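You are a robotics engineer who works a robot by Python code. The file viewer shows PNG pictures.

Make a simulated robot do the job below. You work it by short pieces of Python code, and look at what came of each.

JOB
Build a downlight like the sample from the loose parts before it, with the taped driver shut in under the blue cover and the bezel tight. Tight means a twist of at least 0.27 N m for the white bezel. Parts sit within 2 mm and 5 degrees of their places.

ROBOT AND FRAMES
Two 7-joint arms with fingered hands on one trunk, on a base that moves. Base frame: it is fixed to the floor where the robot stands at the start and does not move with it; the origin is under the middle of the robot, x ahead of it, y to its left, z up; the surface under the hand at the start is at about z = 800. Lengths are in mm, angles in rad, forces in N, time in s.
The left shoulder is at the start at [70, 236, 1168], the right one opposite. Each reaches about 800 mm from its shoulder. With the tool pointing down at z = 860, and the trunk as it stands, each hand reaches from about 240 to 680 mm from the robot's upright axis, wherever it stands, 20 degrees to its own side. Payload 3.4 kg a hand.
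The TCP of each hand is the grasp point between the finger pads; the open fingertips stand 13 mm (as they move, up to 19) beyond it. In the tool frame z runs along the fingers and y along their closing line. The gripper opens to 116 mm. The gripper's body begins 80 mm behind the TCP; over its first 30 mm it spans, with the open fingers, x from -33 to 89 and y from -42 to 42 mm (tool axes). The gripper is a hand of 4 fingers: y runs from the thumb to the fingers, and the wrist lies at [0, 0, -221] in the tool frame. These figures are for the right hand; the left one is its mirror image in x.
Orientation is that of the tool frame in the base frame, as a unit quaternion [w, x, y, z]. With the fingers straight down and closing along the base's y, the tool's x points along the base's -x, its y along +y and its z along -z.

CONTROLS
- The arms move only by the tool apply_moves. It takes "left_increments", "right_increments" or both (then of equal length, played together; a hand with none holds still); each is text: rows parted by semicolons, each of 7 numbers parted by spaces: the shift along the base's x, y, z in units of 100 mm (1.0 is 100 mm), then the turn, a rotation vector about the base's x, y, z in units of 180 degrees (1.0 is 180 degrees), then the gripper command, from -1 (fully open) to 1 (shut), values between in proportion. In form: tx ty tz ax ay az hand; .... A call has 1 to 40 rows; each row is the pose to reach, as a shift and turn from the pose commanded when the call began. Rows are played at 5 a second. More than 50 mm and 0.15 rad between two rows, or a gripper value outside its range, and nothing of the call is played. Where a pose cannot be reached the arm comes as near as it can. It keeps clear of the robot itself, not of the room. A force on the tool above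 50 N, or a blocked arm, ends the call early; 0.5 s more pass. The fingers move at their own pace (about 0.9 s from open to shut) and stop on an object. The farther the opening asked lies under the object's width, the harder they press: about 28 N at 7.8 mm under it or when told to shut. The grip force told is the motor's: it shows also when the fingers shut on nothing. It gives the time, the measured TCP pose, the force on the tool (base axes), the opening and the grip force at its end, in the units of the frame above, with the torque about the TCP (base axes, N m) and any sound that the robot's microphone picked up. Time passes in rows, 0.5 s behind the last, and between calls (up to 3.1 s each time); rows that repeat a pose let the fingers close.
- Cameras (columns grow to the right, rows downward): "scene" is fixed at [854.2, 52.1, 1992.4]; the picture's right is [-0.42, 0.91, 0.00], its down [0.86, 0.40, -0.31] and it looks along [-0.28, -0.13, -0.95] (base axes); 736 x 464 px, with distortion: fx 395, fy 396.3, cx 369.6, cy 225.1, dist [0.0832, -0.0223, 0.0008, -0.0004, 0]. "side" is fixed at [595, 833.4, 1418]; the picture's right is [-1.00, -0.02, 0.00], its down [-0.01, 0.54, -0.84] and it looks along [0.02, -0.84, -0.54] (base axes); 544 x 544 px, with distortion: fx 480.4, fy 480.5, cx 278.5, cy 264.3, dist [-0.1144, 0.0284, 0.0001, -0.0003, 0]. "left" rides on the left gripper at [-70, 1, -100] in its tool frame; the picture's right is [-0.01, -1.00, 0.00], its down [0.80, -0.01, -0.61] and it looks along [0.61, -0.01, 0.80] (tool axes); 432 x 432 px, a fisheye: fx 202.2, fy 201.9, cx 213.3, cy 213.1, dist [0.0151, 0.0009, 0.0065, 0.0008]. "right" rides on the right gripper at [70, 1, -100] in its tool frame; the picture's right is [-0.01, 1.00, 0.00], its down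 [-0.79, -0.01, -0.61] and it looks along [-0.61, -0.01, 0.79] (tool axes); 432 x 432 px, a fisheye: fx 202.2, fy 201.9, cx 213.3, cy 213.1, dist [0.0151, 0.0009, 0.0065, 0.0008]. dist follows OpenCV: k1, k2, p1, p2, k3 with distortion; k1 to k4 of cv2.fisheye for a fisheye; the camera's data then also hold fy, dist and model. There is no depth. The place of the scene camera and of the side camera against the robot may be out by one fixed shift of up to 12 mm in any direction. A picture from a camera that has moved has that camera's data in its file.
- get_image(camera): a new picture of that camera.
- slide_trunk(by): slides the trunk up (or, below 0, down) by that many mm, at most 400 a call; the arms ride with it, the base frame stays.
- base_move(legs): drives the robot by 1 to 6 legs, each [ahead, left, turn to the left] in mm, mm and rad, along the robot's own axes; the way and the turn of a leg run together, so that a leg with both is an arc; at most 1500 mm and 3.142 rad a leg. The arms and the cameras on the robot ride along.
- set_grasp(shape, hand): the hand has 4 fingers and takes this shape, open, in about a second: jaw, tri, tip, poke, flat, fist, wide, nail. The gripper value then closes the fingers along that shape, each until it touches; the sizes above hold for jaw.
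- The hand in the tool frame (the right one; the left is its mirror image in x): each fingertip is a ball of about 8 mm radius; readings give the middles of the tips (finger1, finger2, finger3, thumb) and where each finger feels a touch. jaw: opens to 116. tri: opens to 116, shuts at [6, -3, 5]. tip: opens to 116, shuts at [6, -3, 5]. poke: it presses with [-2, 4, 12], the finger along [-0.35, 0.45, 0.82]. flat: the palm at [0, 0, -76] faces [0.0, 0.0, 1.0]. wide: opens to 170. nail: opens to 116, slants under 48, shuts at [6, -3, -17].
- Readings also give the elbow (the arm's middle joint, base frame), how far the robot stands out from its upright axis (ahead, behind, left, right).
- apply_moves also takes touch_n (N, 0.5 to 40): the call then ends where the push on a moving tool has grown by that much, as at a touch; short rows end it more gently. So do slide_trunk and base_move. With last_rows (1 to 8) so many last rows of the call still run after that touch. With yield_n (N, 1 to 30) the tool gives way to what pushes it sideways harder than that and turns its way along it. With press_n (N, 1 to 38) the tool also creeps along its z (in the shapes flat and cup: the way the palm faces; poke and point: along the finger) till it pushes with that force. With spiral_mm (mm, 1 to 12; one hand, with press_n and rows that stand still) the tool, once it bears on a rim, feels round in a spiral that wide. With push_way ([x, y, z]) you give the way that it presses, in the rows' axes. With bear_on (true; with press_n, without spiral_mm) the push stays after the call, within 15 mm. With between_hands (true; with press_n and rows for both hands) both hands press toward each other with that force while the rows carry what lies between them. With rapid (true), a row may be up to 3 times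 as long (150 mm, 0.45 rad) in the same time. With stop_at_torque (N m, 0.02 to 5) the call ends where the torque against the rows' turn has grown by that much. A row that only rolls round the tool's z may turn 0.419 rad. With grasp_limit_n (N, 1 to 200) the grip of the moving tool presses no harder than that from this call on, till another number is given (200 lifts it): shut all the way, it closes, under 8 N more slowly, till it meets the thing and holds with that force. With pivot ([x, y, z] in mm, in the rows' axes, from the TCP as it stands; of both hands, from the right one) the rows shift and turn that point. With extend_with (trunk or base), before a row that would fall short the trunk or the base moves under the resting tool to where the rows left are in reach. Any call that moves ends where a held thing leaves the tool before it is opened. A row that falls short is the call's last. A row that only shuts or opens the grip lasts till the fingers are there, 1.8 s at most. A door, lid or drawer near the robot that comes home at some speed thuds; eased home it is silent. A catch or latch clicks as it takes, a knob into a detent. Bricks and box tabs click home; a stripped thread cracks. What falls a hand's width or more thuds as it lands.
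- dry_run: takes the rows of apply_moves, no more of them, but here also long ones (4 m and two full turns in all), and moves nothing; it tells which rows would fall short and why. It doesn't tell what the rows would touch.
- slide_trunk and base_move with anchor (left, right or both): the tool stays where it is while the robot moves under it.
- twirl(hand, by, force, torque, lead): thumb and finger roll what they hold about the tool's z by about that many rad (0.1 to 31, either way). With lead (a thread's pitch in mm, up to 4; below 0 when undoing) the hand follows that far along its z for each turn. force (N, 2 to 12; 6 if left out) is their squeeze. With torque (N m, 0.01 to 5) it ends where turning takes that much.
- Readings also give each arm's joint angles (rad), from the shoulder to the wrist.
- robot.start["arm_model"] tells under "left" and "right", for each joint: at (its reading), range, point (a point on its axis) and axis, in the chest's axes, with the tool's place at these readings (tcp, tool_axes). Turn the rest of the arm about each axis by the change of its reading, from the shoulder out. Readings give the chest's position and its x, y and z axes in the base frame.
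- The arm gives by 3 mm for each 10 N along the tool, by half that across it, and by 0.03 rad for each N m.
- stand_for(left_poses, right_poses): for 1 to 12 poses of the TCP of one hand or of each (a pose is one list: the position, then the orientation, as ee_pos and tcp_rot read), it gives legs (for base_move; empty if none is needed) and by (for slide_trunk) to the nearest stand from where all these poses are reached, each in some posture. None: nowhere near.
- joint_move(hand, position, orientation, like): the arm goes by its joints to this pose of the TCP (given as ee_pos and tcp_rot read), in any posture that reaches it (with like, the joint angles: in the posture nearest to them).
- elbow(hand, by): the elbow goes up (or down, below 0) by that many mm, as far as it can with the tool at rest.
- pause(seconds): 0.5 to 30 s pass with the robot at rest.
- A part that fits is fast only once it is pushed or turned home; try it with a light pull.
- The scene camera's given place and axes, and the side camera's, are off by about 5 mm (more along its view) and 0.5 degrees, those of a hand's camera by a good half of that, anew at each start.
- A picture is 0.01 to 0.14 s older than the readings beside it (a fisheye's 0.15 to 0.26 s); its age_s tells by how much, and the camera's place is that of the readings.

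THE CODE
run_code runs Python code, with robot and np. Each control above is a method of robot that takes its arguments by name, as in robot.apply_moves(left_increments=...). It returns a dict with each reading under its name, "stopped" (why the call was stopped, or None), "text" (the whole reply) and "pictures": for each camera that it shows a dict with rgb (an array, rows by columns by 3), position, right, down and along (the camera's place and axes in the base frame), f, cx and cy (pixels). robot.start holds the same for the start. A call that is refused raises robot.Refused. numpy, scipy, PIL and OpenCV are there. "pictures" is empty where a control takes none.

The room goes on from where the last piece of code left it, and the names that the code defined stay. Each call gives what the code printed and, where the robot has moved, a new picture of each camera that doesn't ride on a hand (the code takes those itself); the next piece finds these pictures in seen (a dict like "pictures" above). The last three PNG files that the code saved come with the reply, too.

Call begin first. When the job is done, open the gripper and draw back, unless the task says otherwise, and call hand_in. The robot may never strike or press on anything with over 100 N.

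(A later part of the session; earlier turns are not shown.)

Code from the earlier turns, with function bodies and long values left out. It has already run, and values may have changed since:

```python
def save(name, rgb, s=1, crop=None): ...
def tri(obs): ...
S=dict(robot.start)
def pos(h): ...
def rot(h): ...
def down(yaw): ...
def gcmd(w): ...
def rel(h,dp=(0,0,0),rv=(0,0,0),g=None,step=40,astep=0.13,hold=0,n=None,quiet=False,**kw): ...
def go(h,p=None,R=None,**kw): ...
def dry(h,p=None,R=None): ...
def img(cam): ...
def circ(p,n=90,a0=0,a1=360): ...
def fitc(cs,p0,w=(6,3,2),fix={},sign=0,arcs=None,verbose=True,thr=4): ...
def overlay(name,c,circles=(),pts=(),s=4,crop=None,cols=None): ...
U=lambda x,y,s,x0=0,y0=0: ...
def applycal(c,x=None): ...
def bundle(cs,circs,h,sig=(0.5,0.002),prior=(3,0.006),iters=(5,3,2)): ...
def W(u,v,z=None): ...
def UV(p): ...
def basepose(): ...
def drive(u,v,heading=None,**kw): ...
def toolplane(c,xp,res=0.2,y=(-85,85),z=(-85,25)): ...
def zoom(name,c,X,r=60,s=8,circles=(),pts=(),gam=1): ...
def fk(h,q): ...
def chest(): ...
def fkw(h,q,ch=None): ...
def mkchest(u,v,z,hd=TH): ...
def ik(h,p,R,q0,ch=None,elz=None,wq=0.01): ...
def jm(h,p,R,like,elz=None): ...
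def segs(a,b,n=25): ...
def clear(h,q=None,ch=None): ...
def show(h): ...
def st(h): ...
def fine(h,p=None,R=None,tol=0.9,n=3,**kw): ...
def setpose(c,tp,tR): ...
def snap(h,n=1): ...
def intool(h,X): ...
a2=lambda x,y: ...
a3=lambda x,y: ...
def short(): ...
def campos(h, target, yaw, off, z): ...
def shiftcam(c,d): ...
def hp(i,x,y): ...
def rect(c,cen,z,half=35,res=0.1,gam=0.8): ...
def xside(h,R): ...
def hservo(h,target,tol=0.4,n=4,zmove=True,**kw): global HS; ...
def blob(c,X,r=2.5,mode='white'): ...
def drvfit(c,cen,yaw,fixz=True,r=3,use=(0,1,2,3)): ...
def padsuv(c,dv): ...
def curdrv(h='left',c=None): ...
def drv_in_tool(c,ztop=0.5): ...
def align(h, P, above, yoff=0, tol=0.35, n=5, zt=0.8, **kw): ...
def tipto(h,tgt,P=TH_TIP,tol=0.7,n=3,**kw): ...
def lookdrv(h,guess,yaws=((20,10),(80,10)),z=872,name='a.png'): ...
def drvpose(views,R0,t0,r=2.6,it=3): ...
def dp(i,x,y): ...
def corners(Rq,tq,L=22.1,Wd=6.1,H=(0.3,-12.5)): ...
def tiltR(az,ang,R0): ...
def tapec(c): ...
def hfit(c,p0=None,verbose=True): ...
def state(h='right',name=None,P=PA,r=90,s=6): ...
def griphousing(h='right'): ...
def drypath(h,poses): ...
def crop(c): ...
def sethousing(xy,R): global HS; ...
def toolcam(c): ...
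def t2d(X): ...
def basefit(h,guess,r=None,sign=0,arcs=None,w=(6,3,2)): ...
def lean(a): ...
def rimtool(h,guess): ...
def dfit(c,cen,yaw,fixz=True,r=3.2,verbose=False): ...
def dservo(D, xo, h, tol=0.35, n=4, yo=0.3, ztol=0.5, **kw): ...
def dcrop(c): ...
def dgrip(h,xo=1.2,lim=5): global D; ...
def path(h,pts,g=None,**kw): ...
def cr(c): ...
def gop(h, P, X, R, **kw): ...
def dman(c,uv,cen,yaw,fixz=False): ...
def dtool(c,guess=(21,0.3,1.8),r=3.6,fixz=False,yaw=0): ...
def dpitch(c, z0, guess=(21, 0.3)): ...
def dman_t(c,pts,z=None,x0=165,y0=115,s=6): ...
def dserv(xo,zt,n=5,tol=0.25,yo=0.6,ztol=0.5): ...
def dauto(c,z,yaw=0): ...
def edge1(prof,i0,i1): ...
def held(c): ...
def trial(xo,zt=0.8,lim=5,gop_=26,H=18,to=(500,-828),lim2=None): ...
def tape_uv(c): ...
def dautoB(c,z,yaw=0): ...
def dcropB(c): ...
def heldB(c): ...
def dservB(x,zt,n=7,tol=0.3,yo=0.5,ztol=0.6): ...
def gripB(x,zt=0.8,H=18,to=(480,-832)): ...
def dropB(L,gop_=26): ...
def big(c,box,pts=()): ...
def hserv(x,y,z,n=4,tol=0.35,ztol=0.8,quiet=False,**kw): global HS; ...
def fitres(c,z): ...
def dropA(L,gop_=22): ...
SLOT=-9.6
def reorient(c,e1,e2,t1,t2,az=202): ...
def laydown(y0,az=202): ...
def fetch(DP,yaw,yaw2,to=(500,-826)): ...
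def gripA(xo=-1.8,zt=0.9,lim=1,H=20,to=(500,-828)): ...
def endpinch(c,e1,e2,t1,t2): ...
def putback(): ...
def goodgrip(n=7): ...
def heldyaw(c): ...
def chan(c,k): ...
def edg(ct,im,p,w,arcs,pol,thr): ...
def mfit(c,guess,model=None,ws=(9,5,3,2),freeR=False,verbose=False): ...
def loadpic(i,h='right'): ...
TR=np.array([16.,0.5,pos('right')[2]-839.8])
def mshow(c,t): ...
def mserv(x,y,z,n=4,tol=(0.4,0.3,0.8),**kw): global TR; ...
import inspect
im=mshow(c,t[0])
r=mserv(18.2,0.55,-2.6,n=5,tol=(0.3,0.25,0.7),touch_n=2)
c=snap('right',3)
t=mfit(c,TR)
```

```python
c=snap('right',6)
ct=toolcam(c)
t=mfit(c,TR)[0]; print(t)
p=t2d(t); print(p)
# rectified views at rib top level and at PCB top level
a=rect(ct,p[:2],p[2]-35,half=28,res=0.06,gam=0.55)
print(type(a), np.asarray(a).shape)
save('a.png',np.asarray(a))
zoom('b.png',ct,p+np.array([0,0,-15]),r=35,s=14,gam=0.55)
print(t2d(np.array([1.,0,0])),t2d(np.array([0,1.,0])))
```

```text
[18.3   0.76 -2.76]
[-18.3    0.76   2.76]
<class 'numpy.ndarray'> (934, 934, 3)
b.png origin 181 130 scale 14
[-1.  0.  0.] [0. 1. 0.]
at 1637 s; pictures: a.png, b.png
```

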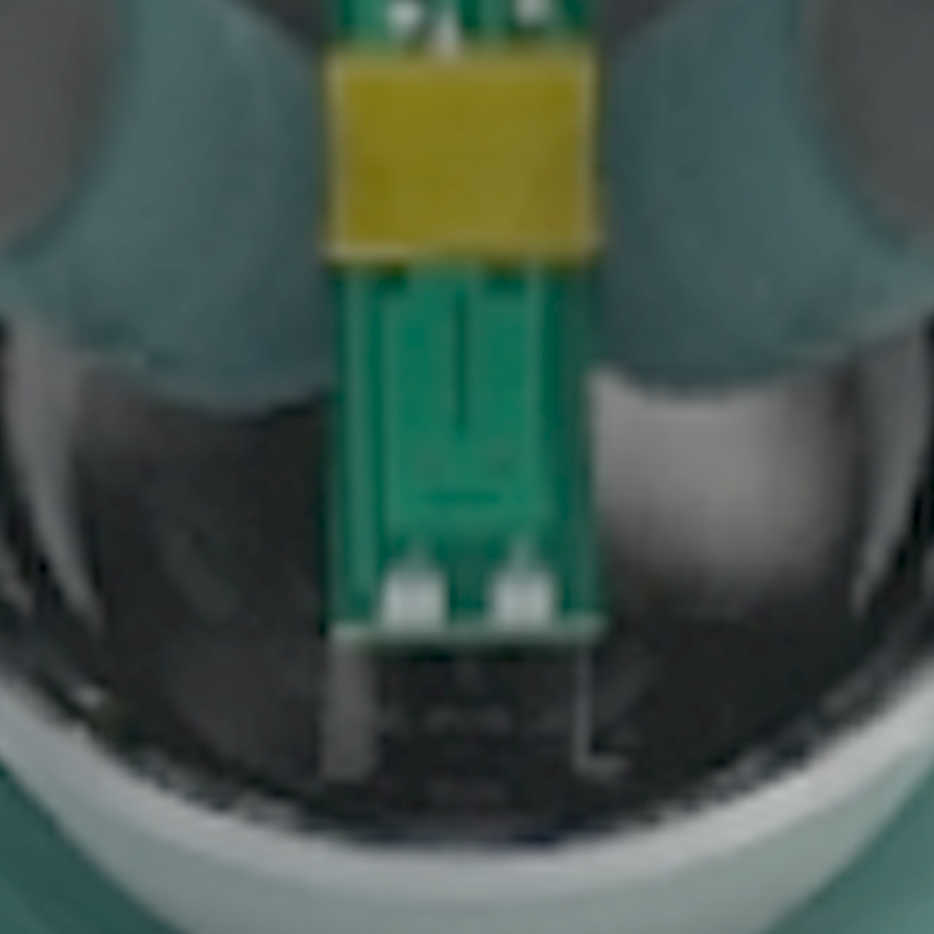

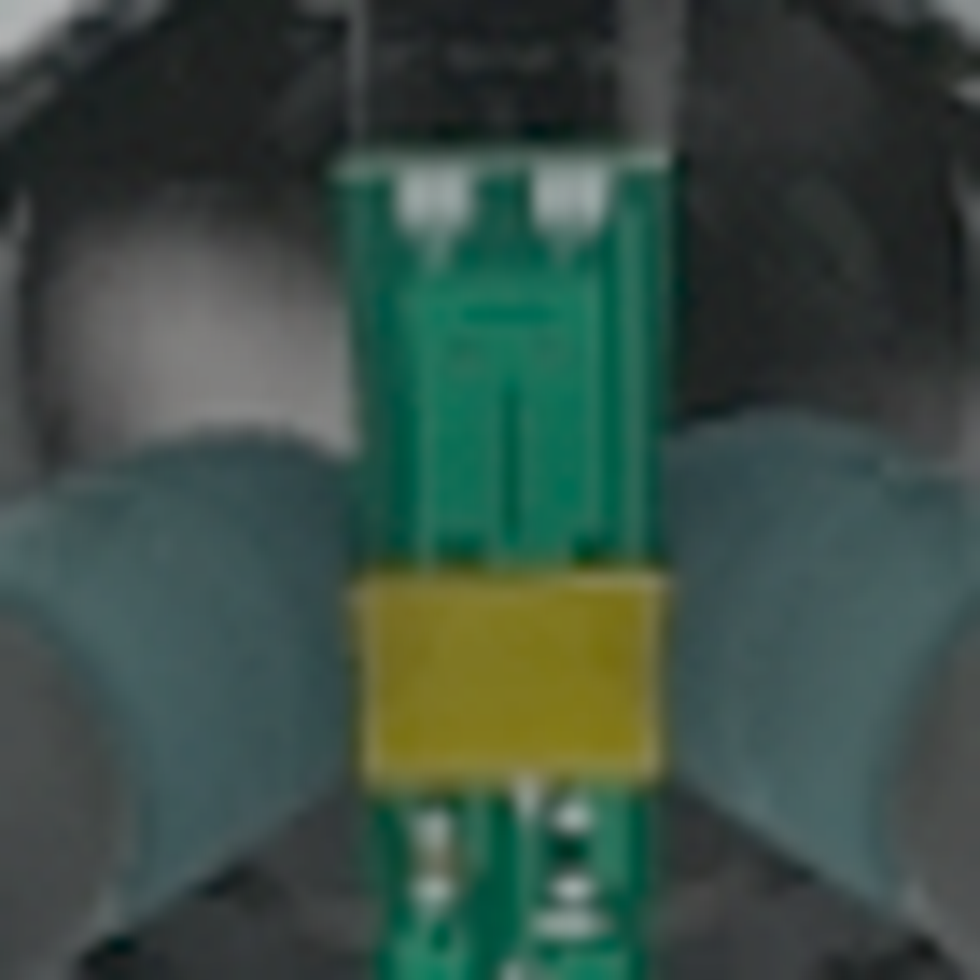

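```python
r=rel('right',g=gcmd(23),hold=4)
print({k:S[k] for k in S if 'right' in k and ('force' in k or 'touch' in k or 'open' in k)})
c=snap('right',3); t=mfit(c,TR); print(t)
save('a.png',mshow(c,t[0]))
```

```text
right pos [ 246.3 -801.1  837.9] ypr [169.79  -0.22  -0.13] F [-0.3, -1.3, 3.2] T [0.02, -0.07, 0.0] w 20.4 gf 0.1 stop None
{'right_wrist_force': [-0.3, -1.3, 3.2], 'right_grasp_force': 0.1, 'right_mean force': [0.29, -1.05, 2.36], 'right_touch': [[17.8, 28.5, -3.4], None, None, [17.6, -30.9, -3.1]]}
(array([17.42, -0.58, -3.92]), [(-0.06, 0.12, 51), (-0.07, 0.18, 33), (0.14, 0.14, 32)])
None origin 134 99 scale 6
at 1639 s; pictures: scene, side, a.png
```

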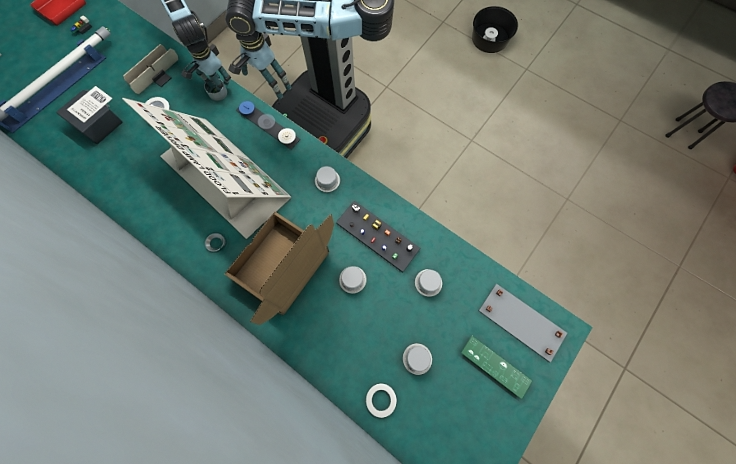

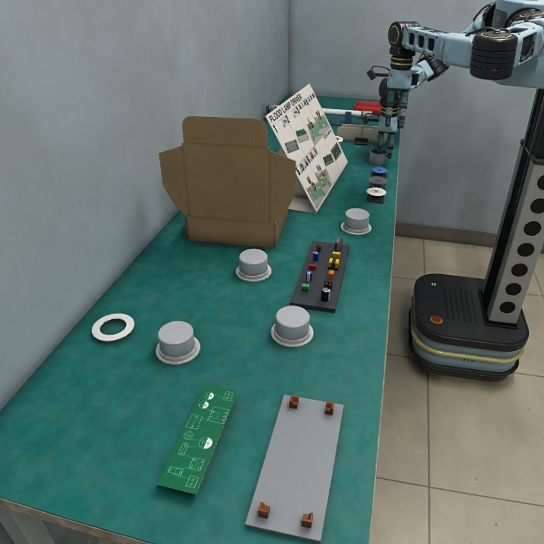

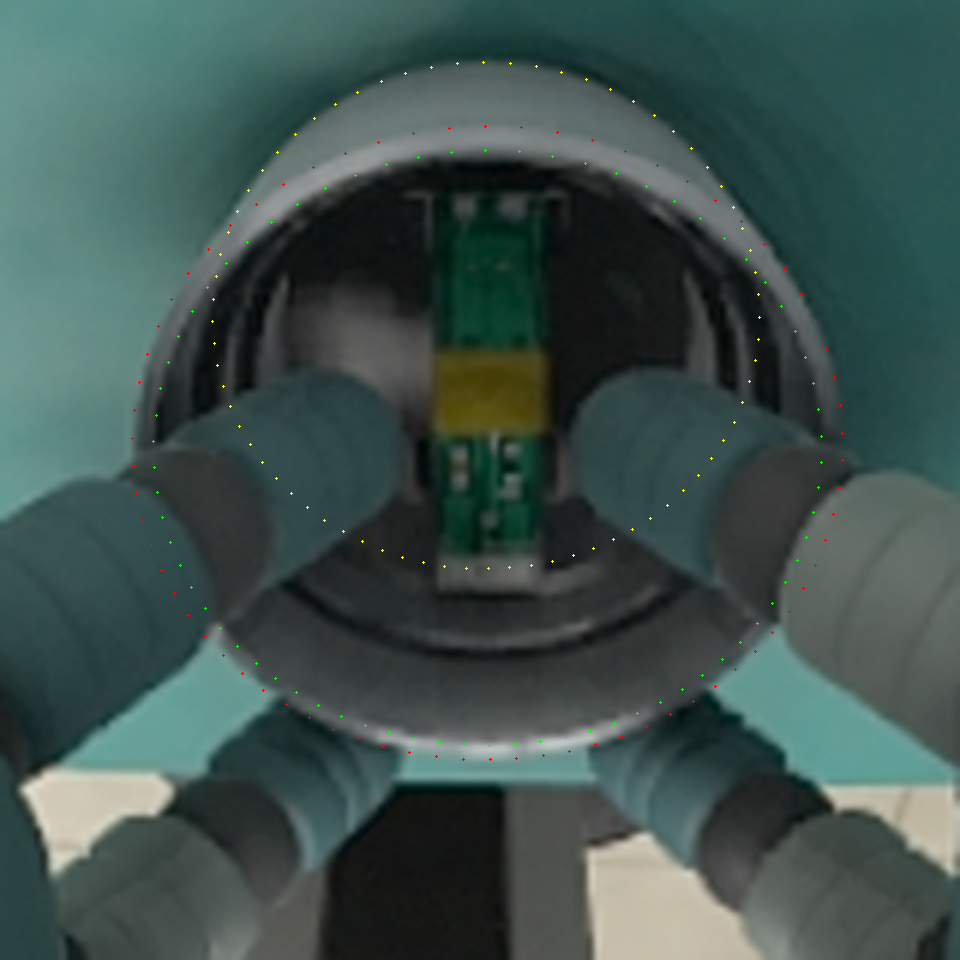

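```python
r=rel('right',g=gcmd(13),hold=3)
print(S['right_touch'])
r=rel('right',dp=(0,0,6),g=gcmd(13),step=2)
r=rel('right',dp=(0,0,22),g=gcmd(13),step=6)
r=rel('right',g=-0.2,hold=3)
c1=snap('right',4); t=mfit(c1,np.array([17.5,0,25])); print(t)
save('a.png',mshow(c1,t[0]))
```

```text
right pos [ 246.4 -800.   837.4] ypr [169.79  -0.11  -0.01] F [-0.6, -0.4, 0.1] T [0.02, -0.01, 0.0] w 13.0 gf 5.1 stop stopped in row 3 (right hand): the held thing left the tool; the commanded pose is now the measured one
[None, None, [-11.9, -8.3, 2.1], None]
right pos [ 246.1 -799.8  841.4] ypr [169.67  -0.1   -0.12] F [0.1, -0.4, 0.5] T [-0.04, 0.02, 0.01] w 12.9 gf 0.1 stop None
right pos [ 245.6 -801.   864.9] ypr [169.9   -0.11  -0.01] F [-1.1, -0.6, 0.2] T [0.01, -0.01, 0.03] w 13.0 gf 0.0 stop None
right pos [ 245.6 -801.3  865. ] ypr [169.9   -0.11  -0.01] F [-0.6, 0.4, -0.7] T [0.0, -0.01, -0.01] w 69.3 gf 0.0 stop None
(array([18.67, -0.96, 24.82]), [(-0.1, 0.13, 46), (-0.01, 0.08, 40), (0.16, 0.16, 32)])
None origin 134 77 scale 6
at 1644 s; pictures: scene, side, a.png
```

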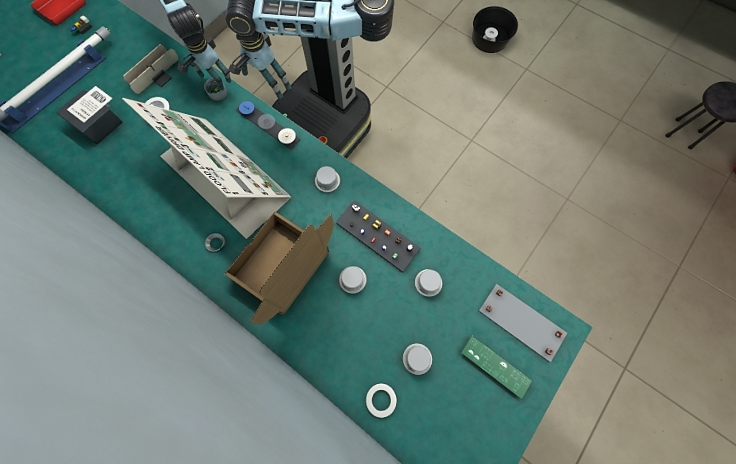

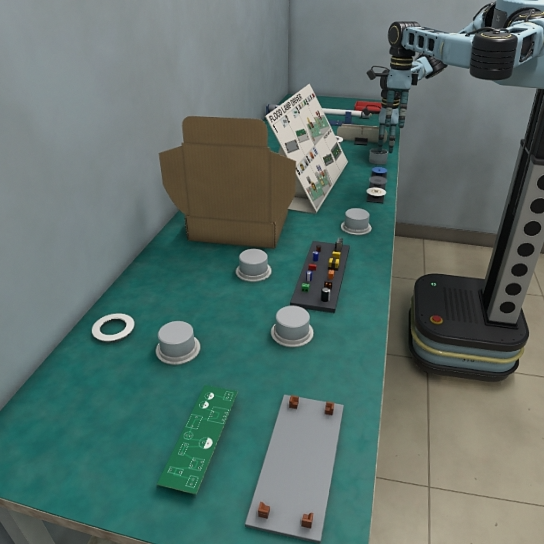

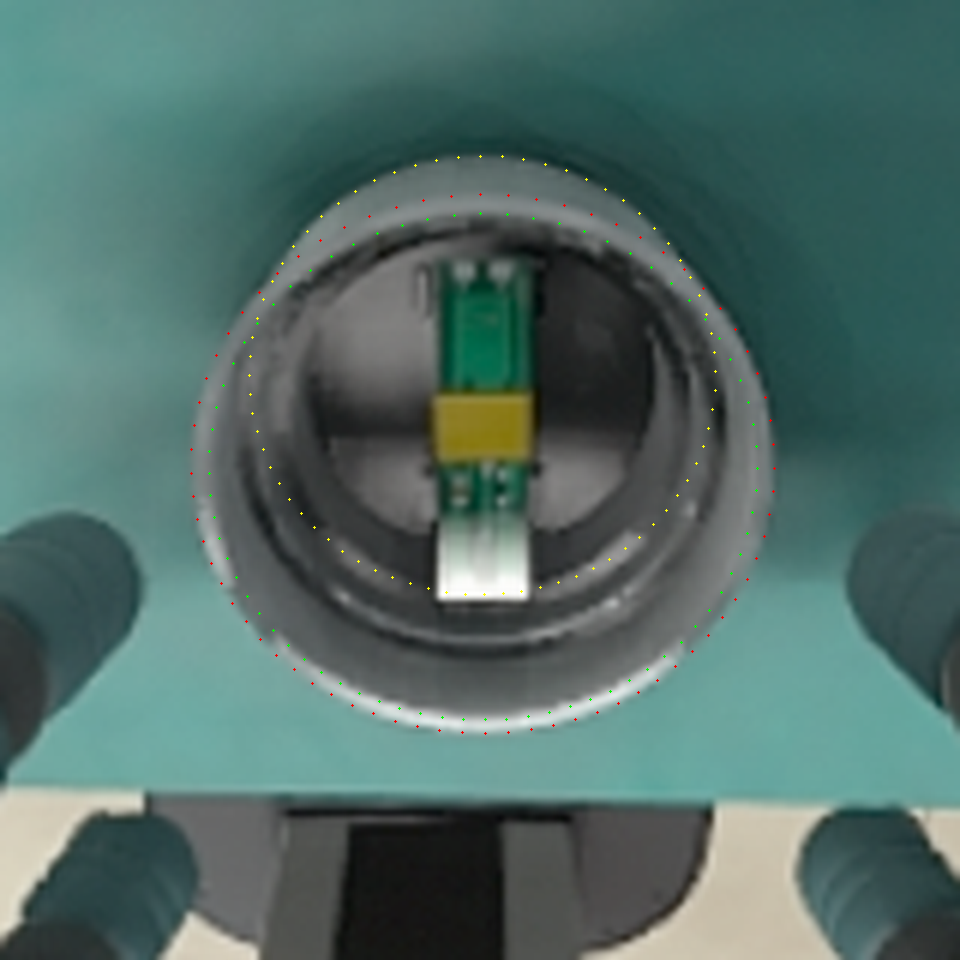

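```python
def housing_world(c,t):
    return pos('right')+rot('right').apply(t)
Hc=housing_world(c1,t[0]); print(Hc)
HS=np.r_[Hc,32.5]
V=[c1]
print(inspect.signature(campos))
import dis
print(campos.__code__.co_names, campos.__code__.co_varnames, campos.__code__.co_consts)
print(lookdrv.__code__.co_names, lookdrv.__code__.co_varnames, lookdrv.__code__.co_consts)
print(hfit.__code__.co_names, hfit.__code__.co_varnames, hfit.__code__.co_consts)
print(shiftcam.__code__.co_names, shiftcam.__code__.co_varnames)
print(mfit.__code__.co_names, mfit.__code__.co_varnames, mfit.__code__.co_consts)
```

```text
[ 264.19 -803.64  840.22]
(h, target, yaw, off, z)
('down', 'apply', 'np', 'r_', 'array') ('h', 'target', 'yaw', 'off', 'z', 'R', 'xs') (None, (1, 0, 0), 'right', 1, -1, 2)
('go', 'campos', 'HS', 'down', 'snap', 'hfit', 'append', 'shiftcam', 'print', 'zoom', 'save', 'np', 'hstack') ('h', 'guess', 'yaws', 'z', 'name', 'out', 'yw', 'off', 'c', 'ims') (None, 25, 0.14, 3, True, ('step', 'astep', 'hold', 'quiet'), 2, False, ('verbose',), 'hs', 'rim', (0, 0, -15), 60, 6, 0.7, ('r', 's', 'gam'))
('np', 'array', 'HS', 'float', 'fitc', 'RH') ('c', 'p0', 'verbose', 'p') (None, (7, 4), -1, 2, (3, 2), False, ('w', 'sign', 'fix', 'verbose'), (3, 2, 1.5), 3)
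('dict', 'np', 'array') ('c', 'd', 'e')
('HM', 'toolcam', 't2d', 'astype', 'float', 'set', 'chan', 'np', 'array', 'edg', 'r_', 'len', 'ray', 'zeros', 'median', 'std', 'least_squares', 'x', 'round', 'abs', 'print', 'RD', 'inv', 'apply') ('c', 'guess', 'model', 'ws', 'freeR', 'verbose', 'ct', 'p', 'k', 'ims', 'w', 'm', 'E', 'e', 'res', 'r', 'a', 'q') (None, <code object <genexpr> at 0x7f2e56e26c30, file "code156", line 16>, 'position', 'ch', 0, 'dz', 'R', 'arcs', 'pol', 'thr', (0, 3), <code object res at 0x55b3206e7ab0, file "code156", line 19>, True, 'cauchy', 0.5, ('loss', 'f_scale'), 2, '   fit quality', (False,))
at 1644 s; pictures: none, as the robot has not moved
```

```python
rel('right',dp=(0,0,10),g=-0.6)
V2=lookdrv('right',None,yaws=((125,5),(80,10),(215,5),(260,10)),z=868,name='a.png')
print(type(V2), len(V2))
```

```text
right pos [ 244.6 -801.5  874.2] ypr [169.9   -0.11  -0.01] F [0.5, -0.6, -0.4] T [0.01, 0.01, 0.0] w 93.2 gf 0.0 stop None
rim [ 264.39 -801.25  840.11]
rim [ 266.38 -801.47  840.39]
rim [ 263.65 -803.5   839.38]
rim [ 266.92 -804.9   838.34]
None origin 157 106 scale 6
None origin 152 103 scale 6
None origin 156 105 scale 6
None origin 155 98 scale 6
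<class 'list'> 4
at 1655 s; pictures: scene, side
```

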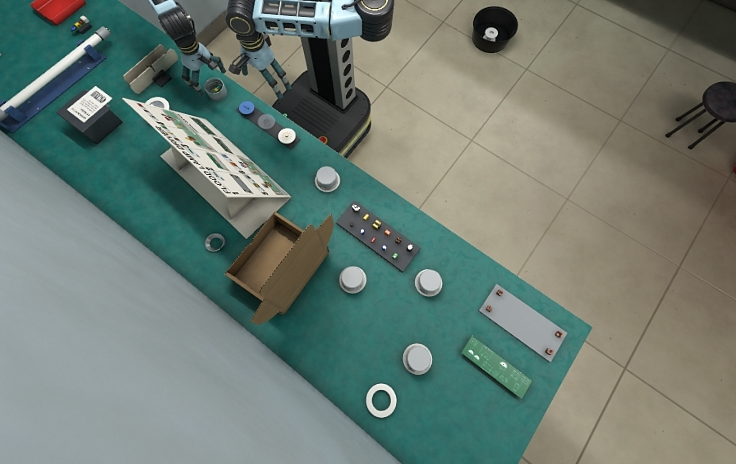

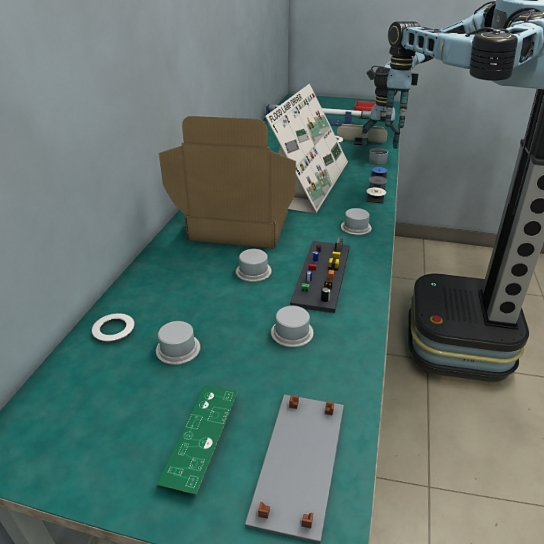

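```python
print(V2[0].keys(), V2[0]['hs'], V2[0]['position'])
ims=[zoom(None,c,HS[:3]+[0,0,-15],r=55,s=9,gam=0.7) for c in V2]
save('a.png',np.vstack([np.hstack(ims[:2]),np.hstack(ims[2:])]))
```

```text
dict_keys(['position', 'right', 'down', 'along', 'f', 'cx', 'cy', 'fy', 'dist', 'model', 'age_s', 'rgb', 'h', 'raw', 'tp', 'tR', 'hs']) [ 264.39 -801.25  840.11   32.5 ] [ 39.96 -52.29 129.73]
None origin 322 0 scale 9
None origin 0 0 scale 9
None origin 322 322 scale 9
None origin 300 322 scale 9
at 1655 s; pictures: a.png
```

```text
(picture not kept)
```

```python
ims=[zoom(None,c,np.array([0,0,-15.]),r=50,s=8,gam=0.7) for c in V2]
save('a.png',np.vstack([np.hstack(ims[:2]),np.hstack(ims[2:])]))
```

```text
None origin 167 116 scale 8
None origin 162 113 scale 8
None origin 166 115 scale 8
None origin 165 108 scale 8
at 1655 s; pictures: a.png
```

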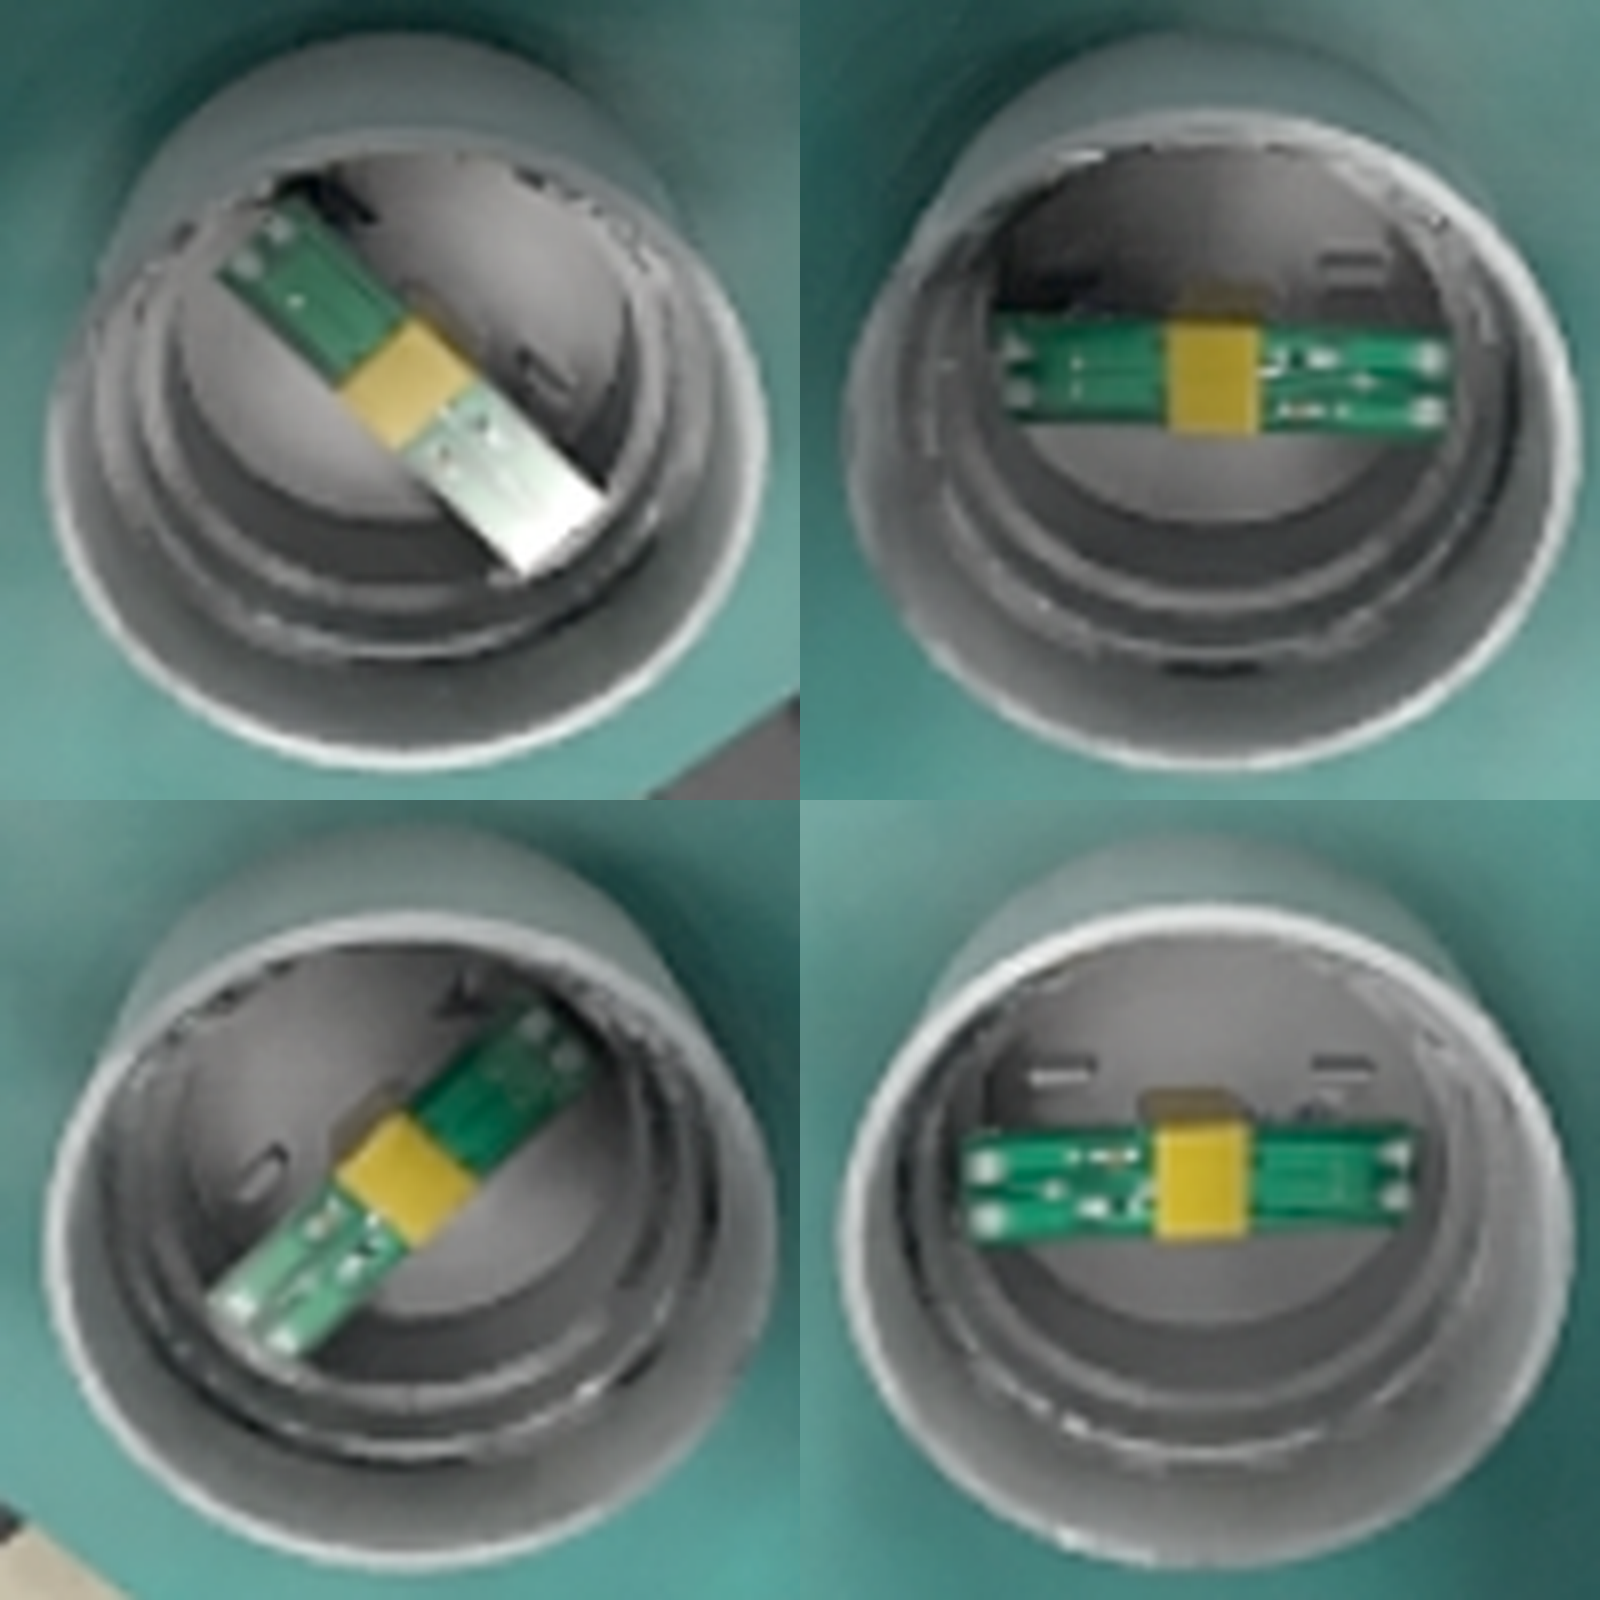

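```python
OR=[(167,116),(162,113),(166,115),(165,108)]
def T(obs):
    o=[(V2[i],U(x,y,8,*OR[i])) for i,(x,y) in obs.items()]
    return tri(o)
P={'Nb':{0:(280,230),1:(215,348),2:(567,255),3:(596,397)},
   'No':{0:(248,262),1:(218,393),2:(537,222),3:(596,355)},
   'Sb':{1:(630,357),2:(282,540),3:(188,419)},
   'So':{1:(628,409),2:(240,503),3:(187,367)},
   'tNb':{0:(412,323),1:(368,324),2:(477,385),3:(446,436)},
   'tSb':{0:(475,385),1:(457,325),2:(410,447),3:(358,438)},
   'tSo':{0:(400,450),1:(455,438),2:(338,375),3:(354,327)},
   'tNo':{0:(342,388),1:(372,434),2:(403,315),3:(448,324)}}
a=np.radians(SLOT); Rs=np.array([[np.cos(a),np.sin(a),0],[-np.sin(a),np.cos(a),0],[0,0,1]])
for k,o in P.items():
    r=T(o); X=r[0] if isinstance(r,tuple) else r
    print(k,np.round(Rs@X,2), r[1] if isinstance(r,tuple) else '')
```

```text
Nb [ 19.63  -2.87 -24.67] [array([-0.1, -0.1]), array([0.2, 0.1]), array([0.2, 0.1]), array([ 0. , -0.1])]
No [ 19.67   1.83 -24.51] [array([-0.1, -0. ]), array([ 0.1, -0.1]), array([-0.1,  0.3]), array([ 0.3, -0.1])]
Sb [-21.65  -2.99 -20.17] [array([0.2, 0.1]), array([0.1, 0. ]), array([ 0.2, -0.1])]
So [-21.56   2.75 -20.47] [array([0. , 0.1]), array([0.3, 0.2]), array([-0.1, -0.3])]
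tNb [  4.13  -5.79 -21.71] [array([ 0.2, -0.4]), array([0. , 0.4]), array([0.2, 0.4]), array([-0. , -0.4])]
tSb [ -4.85  -5.64 -20.9 ] [array([ 0.1, -0.4]), array([0.4, 0.6]), array([0.5, 0.1]), array([-0.1, -0.3])]
tSo [ -4.6    5.66 -21.06] [array([-0.5,  0.1]), array([ 0.4, -0.5]), array([-0.4, -0. ]), array([0.4, 0.4])]
tNo [  4.19   5.33 -22.17] [array([-0.8,  0.4]), array([-0.1, -0.7]), array([-0.5, -0.2]), array([-0.2,  0.6])]
at 1655 s; pictures: none, as the robot has not moved
```

```python
import dis,io
def brief(f):
    out=[]
    for i in dis.get_instructions(f):
        if i.opname in('LOAD_CONST','LOAD_GLOBAL','LOAD_FAST','LOAD_ATTR','LOAD_SMALL_INT','LOAD_FAST_BORROW','LOAD_FAST_LOAD_FAST','LOAD_FAST_BORROW_LOAD_FAST_BORROW','LOAD_DEREF'): out.append(str(i.argval))
        elif i.opname.startswith('STORE'): out.append('=>'+str(i.argval)+';')
        elif i.opname=='BINARY_OP': out.append(i.argrepr)
        elif i.opname.startswith('CALL'): out.append('()')
        elif i.opname=='POP_TOP': out.append(';')
    print(f.__name__,':',' '.join(out))
for f in (griphousing,sethousing,tiltR,mserv,gop,fine,rel,go,hserv): brief(f); print()
```

```text
griphousing : tipto h (0, 0, -2) np array (0, 0.3, 0) () 1.0 1 3 ('P', 'tol', 'n', 'touch_n') () =>('c', 'hs'); tipto h (0, 0, -12) np array (0, 0.3, 0) () 0.9 2 3 ('P', 'tol', 'n', 'touch_n') () =>('c', 'hs'); rel h gcmd 62 () 2 True ('g', 'hold', 'quiet') () ; rel h 1 3 14 ('g', 'hold', 'grasp_limit_n') () ; print S get h _touch + () () ;

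sethousing : go right np r_ xy 860 R 8 0.06 True ('step', 'astep', 'quiet') () ; go right np r_ xy 834 R 6 1 True ('step', 'hold', 'quiet') () ; rel right (0, 0, -14) 1 2.5 ('step', 'touch_n') () ; rel right gcmd 80 () 3 True ('g', 'hold', 'quiet') () ; rel right (0, 0, 45) 8 1 True ('step', 'hold', 'quiet') () ; pos right () None 2 HS None 2 =>None;

tiltR : np array np cos np radians az () () np sin np radians az () () 0 () =>d; Rot from_rotvec np cross (0, 0, 1) d () np radians ang () * () R0 *

mserv : range n 1 + () =>i; snap right 2 () =>c; mfit c TR () =>('t', 'q'); t copy () =>TR; ('t', 'x') ('y', 'z') - =>e; print   rim in tool t z pos right () 2 q () ; any <code object <genexpr> at 0x7f2e56e1c690, file "code157", line 11> q () () print   poor fit () ; ; ('c', 't') abs e () tol all () ('i', 'n') ; ('c', 't') abs e 2 () tol 2 0 e 2 =>None; pos right () copy () =>p0; rel right rot right () apply e () 1.5 2 True ('step', 'hold', 'quiet') kw () =>('r', 't'); rot right () inv () apply pos right () p0 - () - =>TR; r stopped show right () ; ; ('c', 't') ;

gop : pos h () rot h () apply P () + =>p0; rot h () =>('R0', 'R'); R0 inv () * as_rotvec () =>('rv', 'kw'); pop step 15 () =>('step', 'kw'); pop astep 0.1 () =>('astep', 'kw'); pop hold 1 () =>hold; int max 1 np ceil np linalg norm np array X () p0 - () step / () np ceil np linalg norm rv () astep / () () () =>nn; =>pts; range 1 nn 1 + () =>i; ('i', 'nn') / =>f; Rot from_rotvec ('rv', 'f') * () R0 * =>('Ri', 'pts'); append np r_ p0 np array X () p0 - f * + Ri apply P () - pos h () - ('rv', 'f') * () ; ; path ('h', 'pts') pts -1 hold * + kw ()

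fine : range n () =>i; p 0 np linalg norm np array p () pos h () - () =>dp; R 0 R rot h () inv () * magnitude () =>da; i 0 ('dp', 'tol') da 0.007 ; go ('h', 'p') R True 1 ('quiet', 'hold') kw () =>r; r stopped ; ; show h () ;

rel : g g G h =>None; mkrows ('dp', 'rv') G h ('step', 'astep') ('hold', 'n') () =>rows; upd robot apply_moves () h _increments + rowstr rows () kw () () =>r; quiet show h () ; r

go : p np zeros 3 () np array p float () pos h () - =>dp; R np zeros 3 () R rot h () inv () * as_rotvec () =>rv; rel ('h', 'dp') rv kw ()

hserv : range n 1 + () =>i; snap right 2 () =>c; hfit c False ('verbose',) () =>hs; intool right hs None 3 () =>('t', 't'); ('x', 'y') z - =>('e', 'hs'); None 2 HS None 2 =>None; quiet print   rim in tool t world hs None 3 () ; abs e 0 () tol abs e 1 () tol abs e 2 () ztol ('i', 'n') ; ('c', 't') abs e 2 () ztol 0 e 2 =>None; rel right rot right () apply e () abs e 2 () 14 2 5 2 True ('step', 'hold', 'quiet') kw () =>r; r stopped show right () ; snap right 2 () =>c; hfit c False ('verbose',) () =>hs; intool right hs None 3 () =>t; print   rim in tool t world hs None 3 () ; ; ('c', 't') ;
at 1655 s; pictures: none, as the robot has not moved
```

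```python
HS[:3]=[265,-803,840]
go('right',np.r_[HS[:2],872],down(170.4),g=gcmd(88),step=20,hold=2)
c=snap('right',2); hs=hfit(c,HS); print(hs)
HS[:2]=hs[:2]
griphousing('right')
c=snap('right',3); print(S['right_touch'])
save('a.png',c['rgb'],2)
```

```text
right pos [ 263.7 -800.4  871.3] ypr [170.13   0.    -0.  ] F [0.7, 0.0, 0.0] T [-0.03, 0.02, 0.01] w 86.5 gf 0.1 stop None
fit [ 263.95 -801.41  838.11   32.5 ] med px [0.11] [79]
[ 263.95 -801.41  838.11   32.5 ]
  err [  0.31  -0.72 -35.19] rim [ 263.96 -801.41  838.11]
  err [ 0.84 -0.16 -0.45] rim [ 264.18 -801.56  838.44]
  err [  0.82  -0.16 -10.47] rim [ 264.17 -801.56  838.43]
  err [-0.48  0.22 -0.17] rim [ 262.07 -803.28  838.13]
right pos [ 262.6 -803.   825.8] ypr [170.13   0.12  -0.1 ] F [-0.5, 0.3, 0.8] T [-0.02, 0.0, -0.01] w 48.0 gf 14.2 stop None
[[16.3, 28.3, 4.3], [-14.9, 26.2, 3.4], [-15.3, -25.8, 4.4], [18.3, -27.7, 4.0]]
[[16.3, 28.3, 4.3], [-14.9, 26.2, 3.4], [-15.3, -25.8, 4.4], [18.3, -27.7, 4.0]]
at 1664 s; pictures: scene, side, a.png
```

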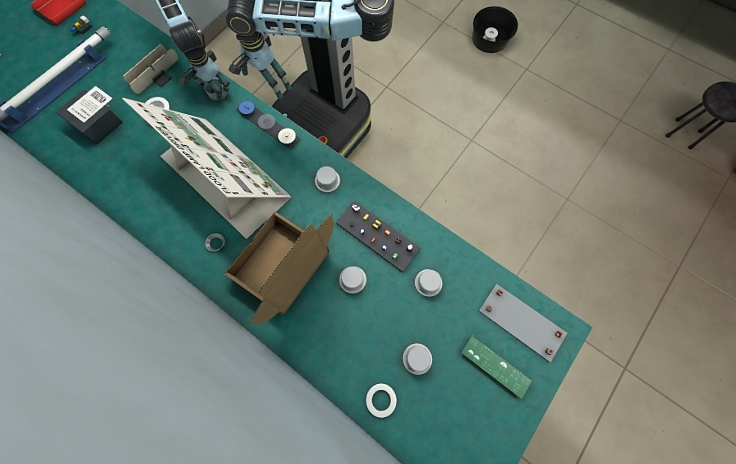

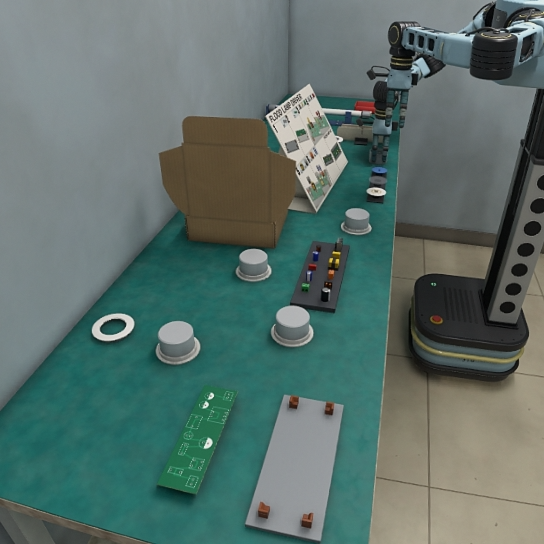

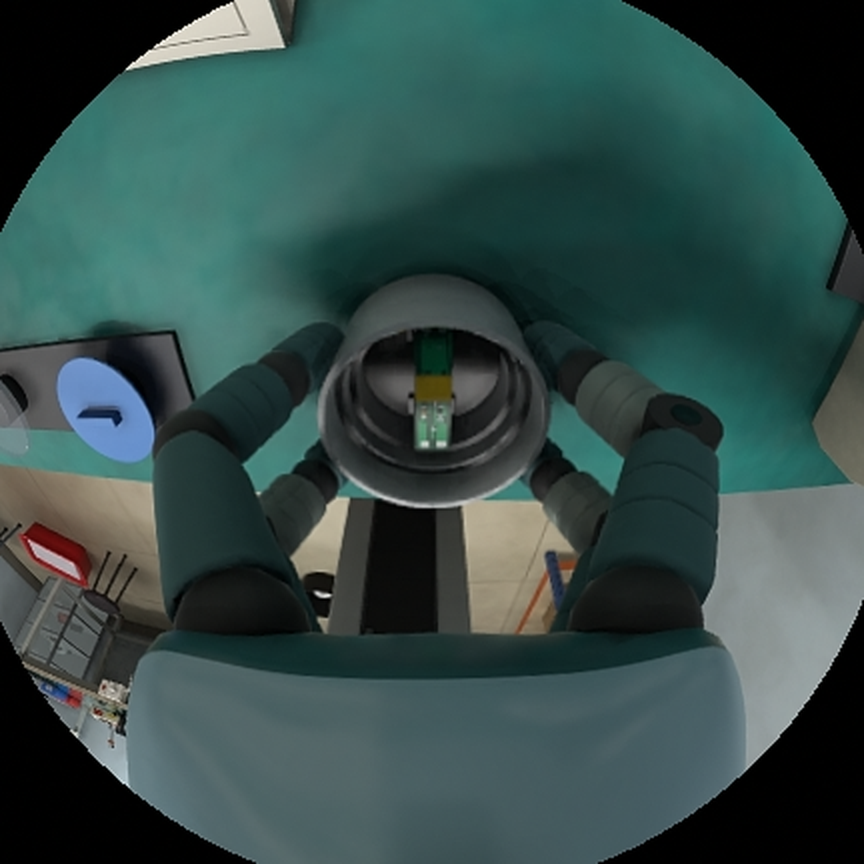

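```python
RG=rot('right'); PG=pos('right').copy()
def hz(c): return zoom(None,toolcam(c),t2d(np.array([-5.,0,8])),r=45,s=7,gam=0.7)
ims=[hz(c)]
rel('right',dp=(0,0,40),step=8)
go('right',np.r_[PG[:2],870],down(80.2),astep=0.1,hold=1)
R0=rot('right')
print(dry('right',None,tiltR(-99.8,40,R0)) if False else '')
c=snap('right',2); ims.append(hz(c))
for ang in (18,26):
    go('right',np.r_[PG[:2],875],tiltR(-99.8,ang,R0),astep=0.05,hold=2)
    c=snap('right',2); ims.append(hz(c))
st('right')
save('a.png',np.vstack([np.hstack(ims[:2]),np.hstack(ims[2:])]))
```

```text
None origin 170 156 scale 7
right pos [ 265.2 -804.8  867.4] ypr [170.13   0.11   0.01] F [-0.3, -0.4, -0.7] T [0.01, 0.03, -0.01] w 48.1 gf 14.1 stop None
right pos [ 263.1 -802.1  869.6] ypr [80.35  0.04 -0.48] F [1.0, 0.3, -0.5] T [0.0, -0.01, 0.01] w 48.2 gf 14.1 stop None

None origin 170 156 scale 7
right pos [ 262.6 -802.5  876.3] ypr [80.79 -3.13 17.31] F [-0.4, -0.6, -0.4] T [-0.02, 0.0, 0.0] w 48.2 gf 14.1 stop None
None origin 170 156 scale 7
right pos [ 261.  -802.8  872.4] ypr [81.36 -4.13 25.61] F [-1.2, 0.4, -1.0] T [0.0, -0.03, 0.01] w 47.9 gf 13.9 stop None
None origin 170 156 scale 7
   elbow [  209.07 -1040.59] 1069.7 {'lid': 707, 'sheet': 140} [0.511, 0.471, -0.887, 1.676, -2.138, 1.335, 0.768] chest z 1282.9
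at 1674 s; pictures: scene, side, a.png
```

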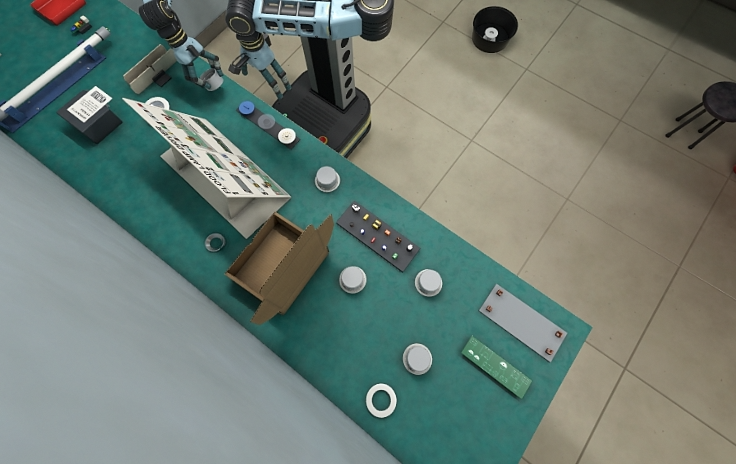

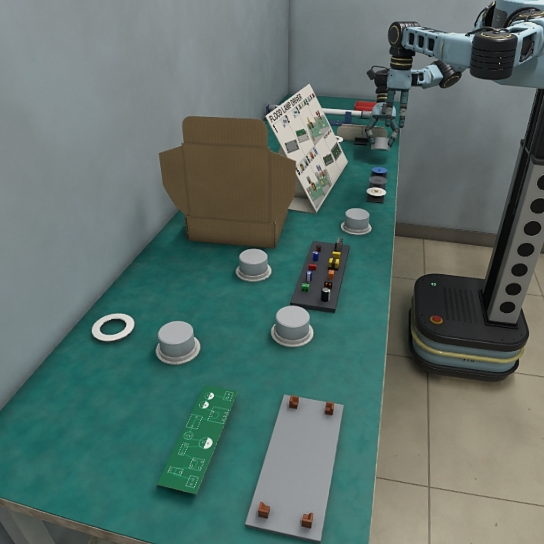

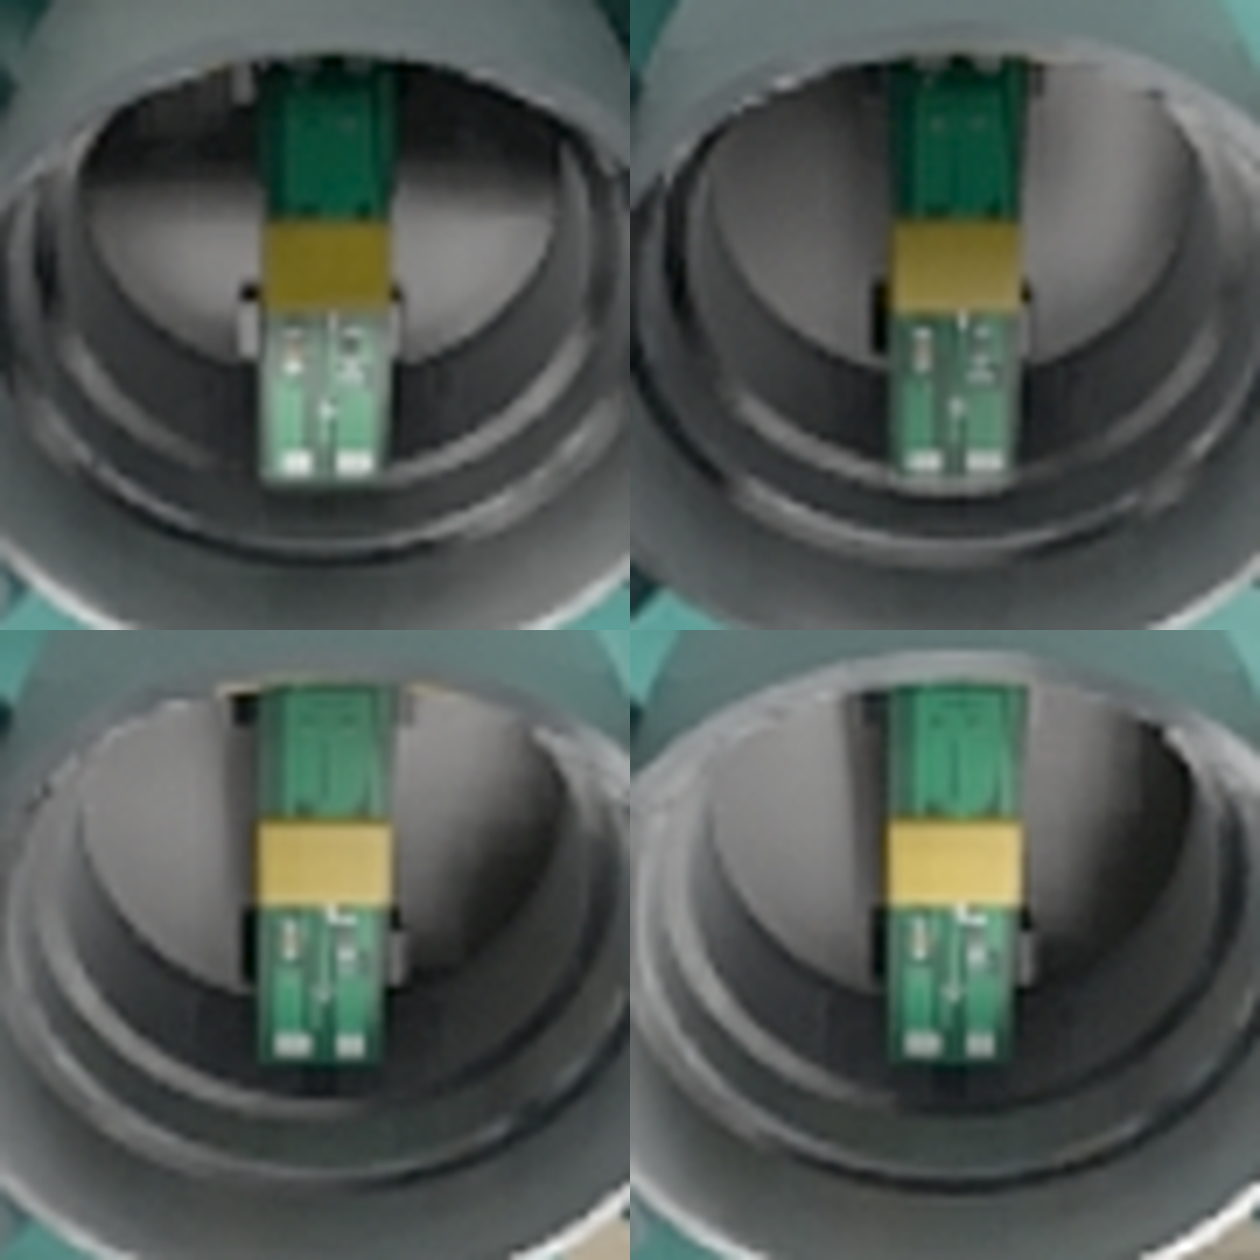

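```python
go('right',np.r_[PG[:2],870],R0,astep=0.05,hold=1)
go('right',np.r_[PG[:2],865],down(125),astep=0.1,hold=1)
sethousing(PG[:2],down(125))
c=snap('right',3); hs=hfit(c,np.r_[HS[:2],839.5,32.5]); HS[:2]=hs[:2]; HS[2]=839.5
V2=lookdrv('right',None,yaws=((125,15),(35,10),(215,10)),z=868,name='b.png')
ims=[zoom(None,c,np.array([0,0,-15.]),r=50,s=8,gam=0.7) for c in V2]
save('a.png',np.vstack([np.hstack(ims[:2]),np.hstack([ims[2],ims[2]*0])]))
```

```text
right pos [ 264.  -803.2  871. ] ypr [80.18  0.06 -0.65] F [1.2, 0.4, -0.6] T [-0.02, 0.01, 0.04] w 47.3 gf 14.2 stop None
right pos [ 262.1 -802.   864.8] ypr [124.97   0.15  -0.05] F [-0.3, 0.1, -1.4] T [0.01, 0.0, -0.02] w 47.3 gf 14.3 stop None
right pos [ 264.6 -804.5  826.6] ypr [125.08  -0.15   0.05] F [-1.2, -1.1, -1.0] T [-0.02, 0.04, 0.05] w 47.7 gf 14.1 stop stopped in row 10 (right hand): the force on the tool changed by as much as was asked; the commanded pose now lies on the row's line, as far along as the tool got
fit [ 265.19 -804.11  840.77   32.5 ] med px [0.1] [89]
rim [ 266.53 -804.05  838.36]
rim [ 268.38 -805.9   839.09]
rim [ 266.41 -808.03  839.95]
None origin 155 94 scale 6
None origin 151 101 scale 6
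None origin 156 114 scale 6
None origin 165 104 scale 8
None origin 161 111 scale 8
None origin 166 124 scale 8
at 1695 s; pictures: scene, side, a.png
```

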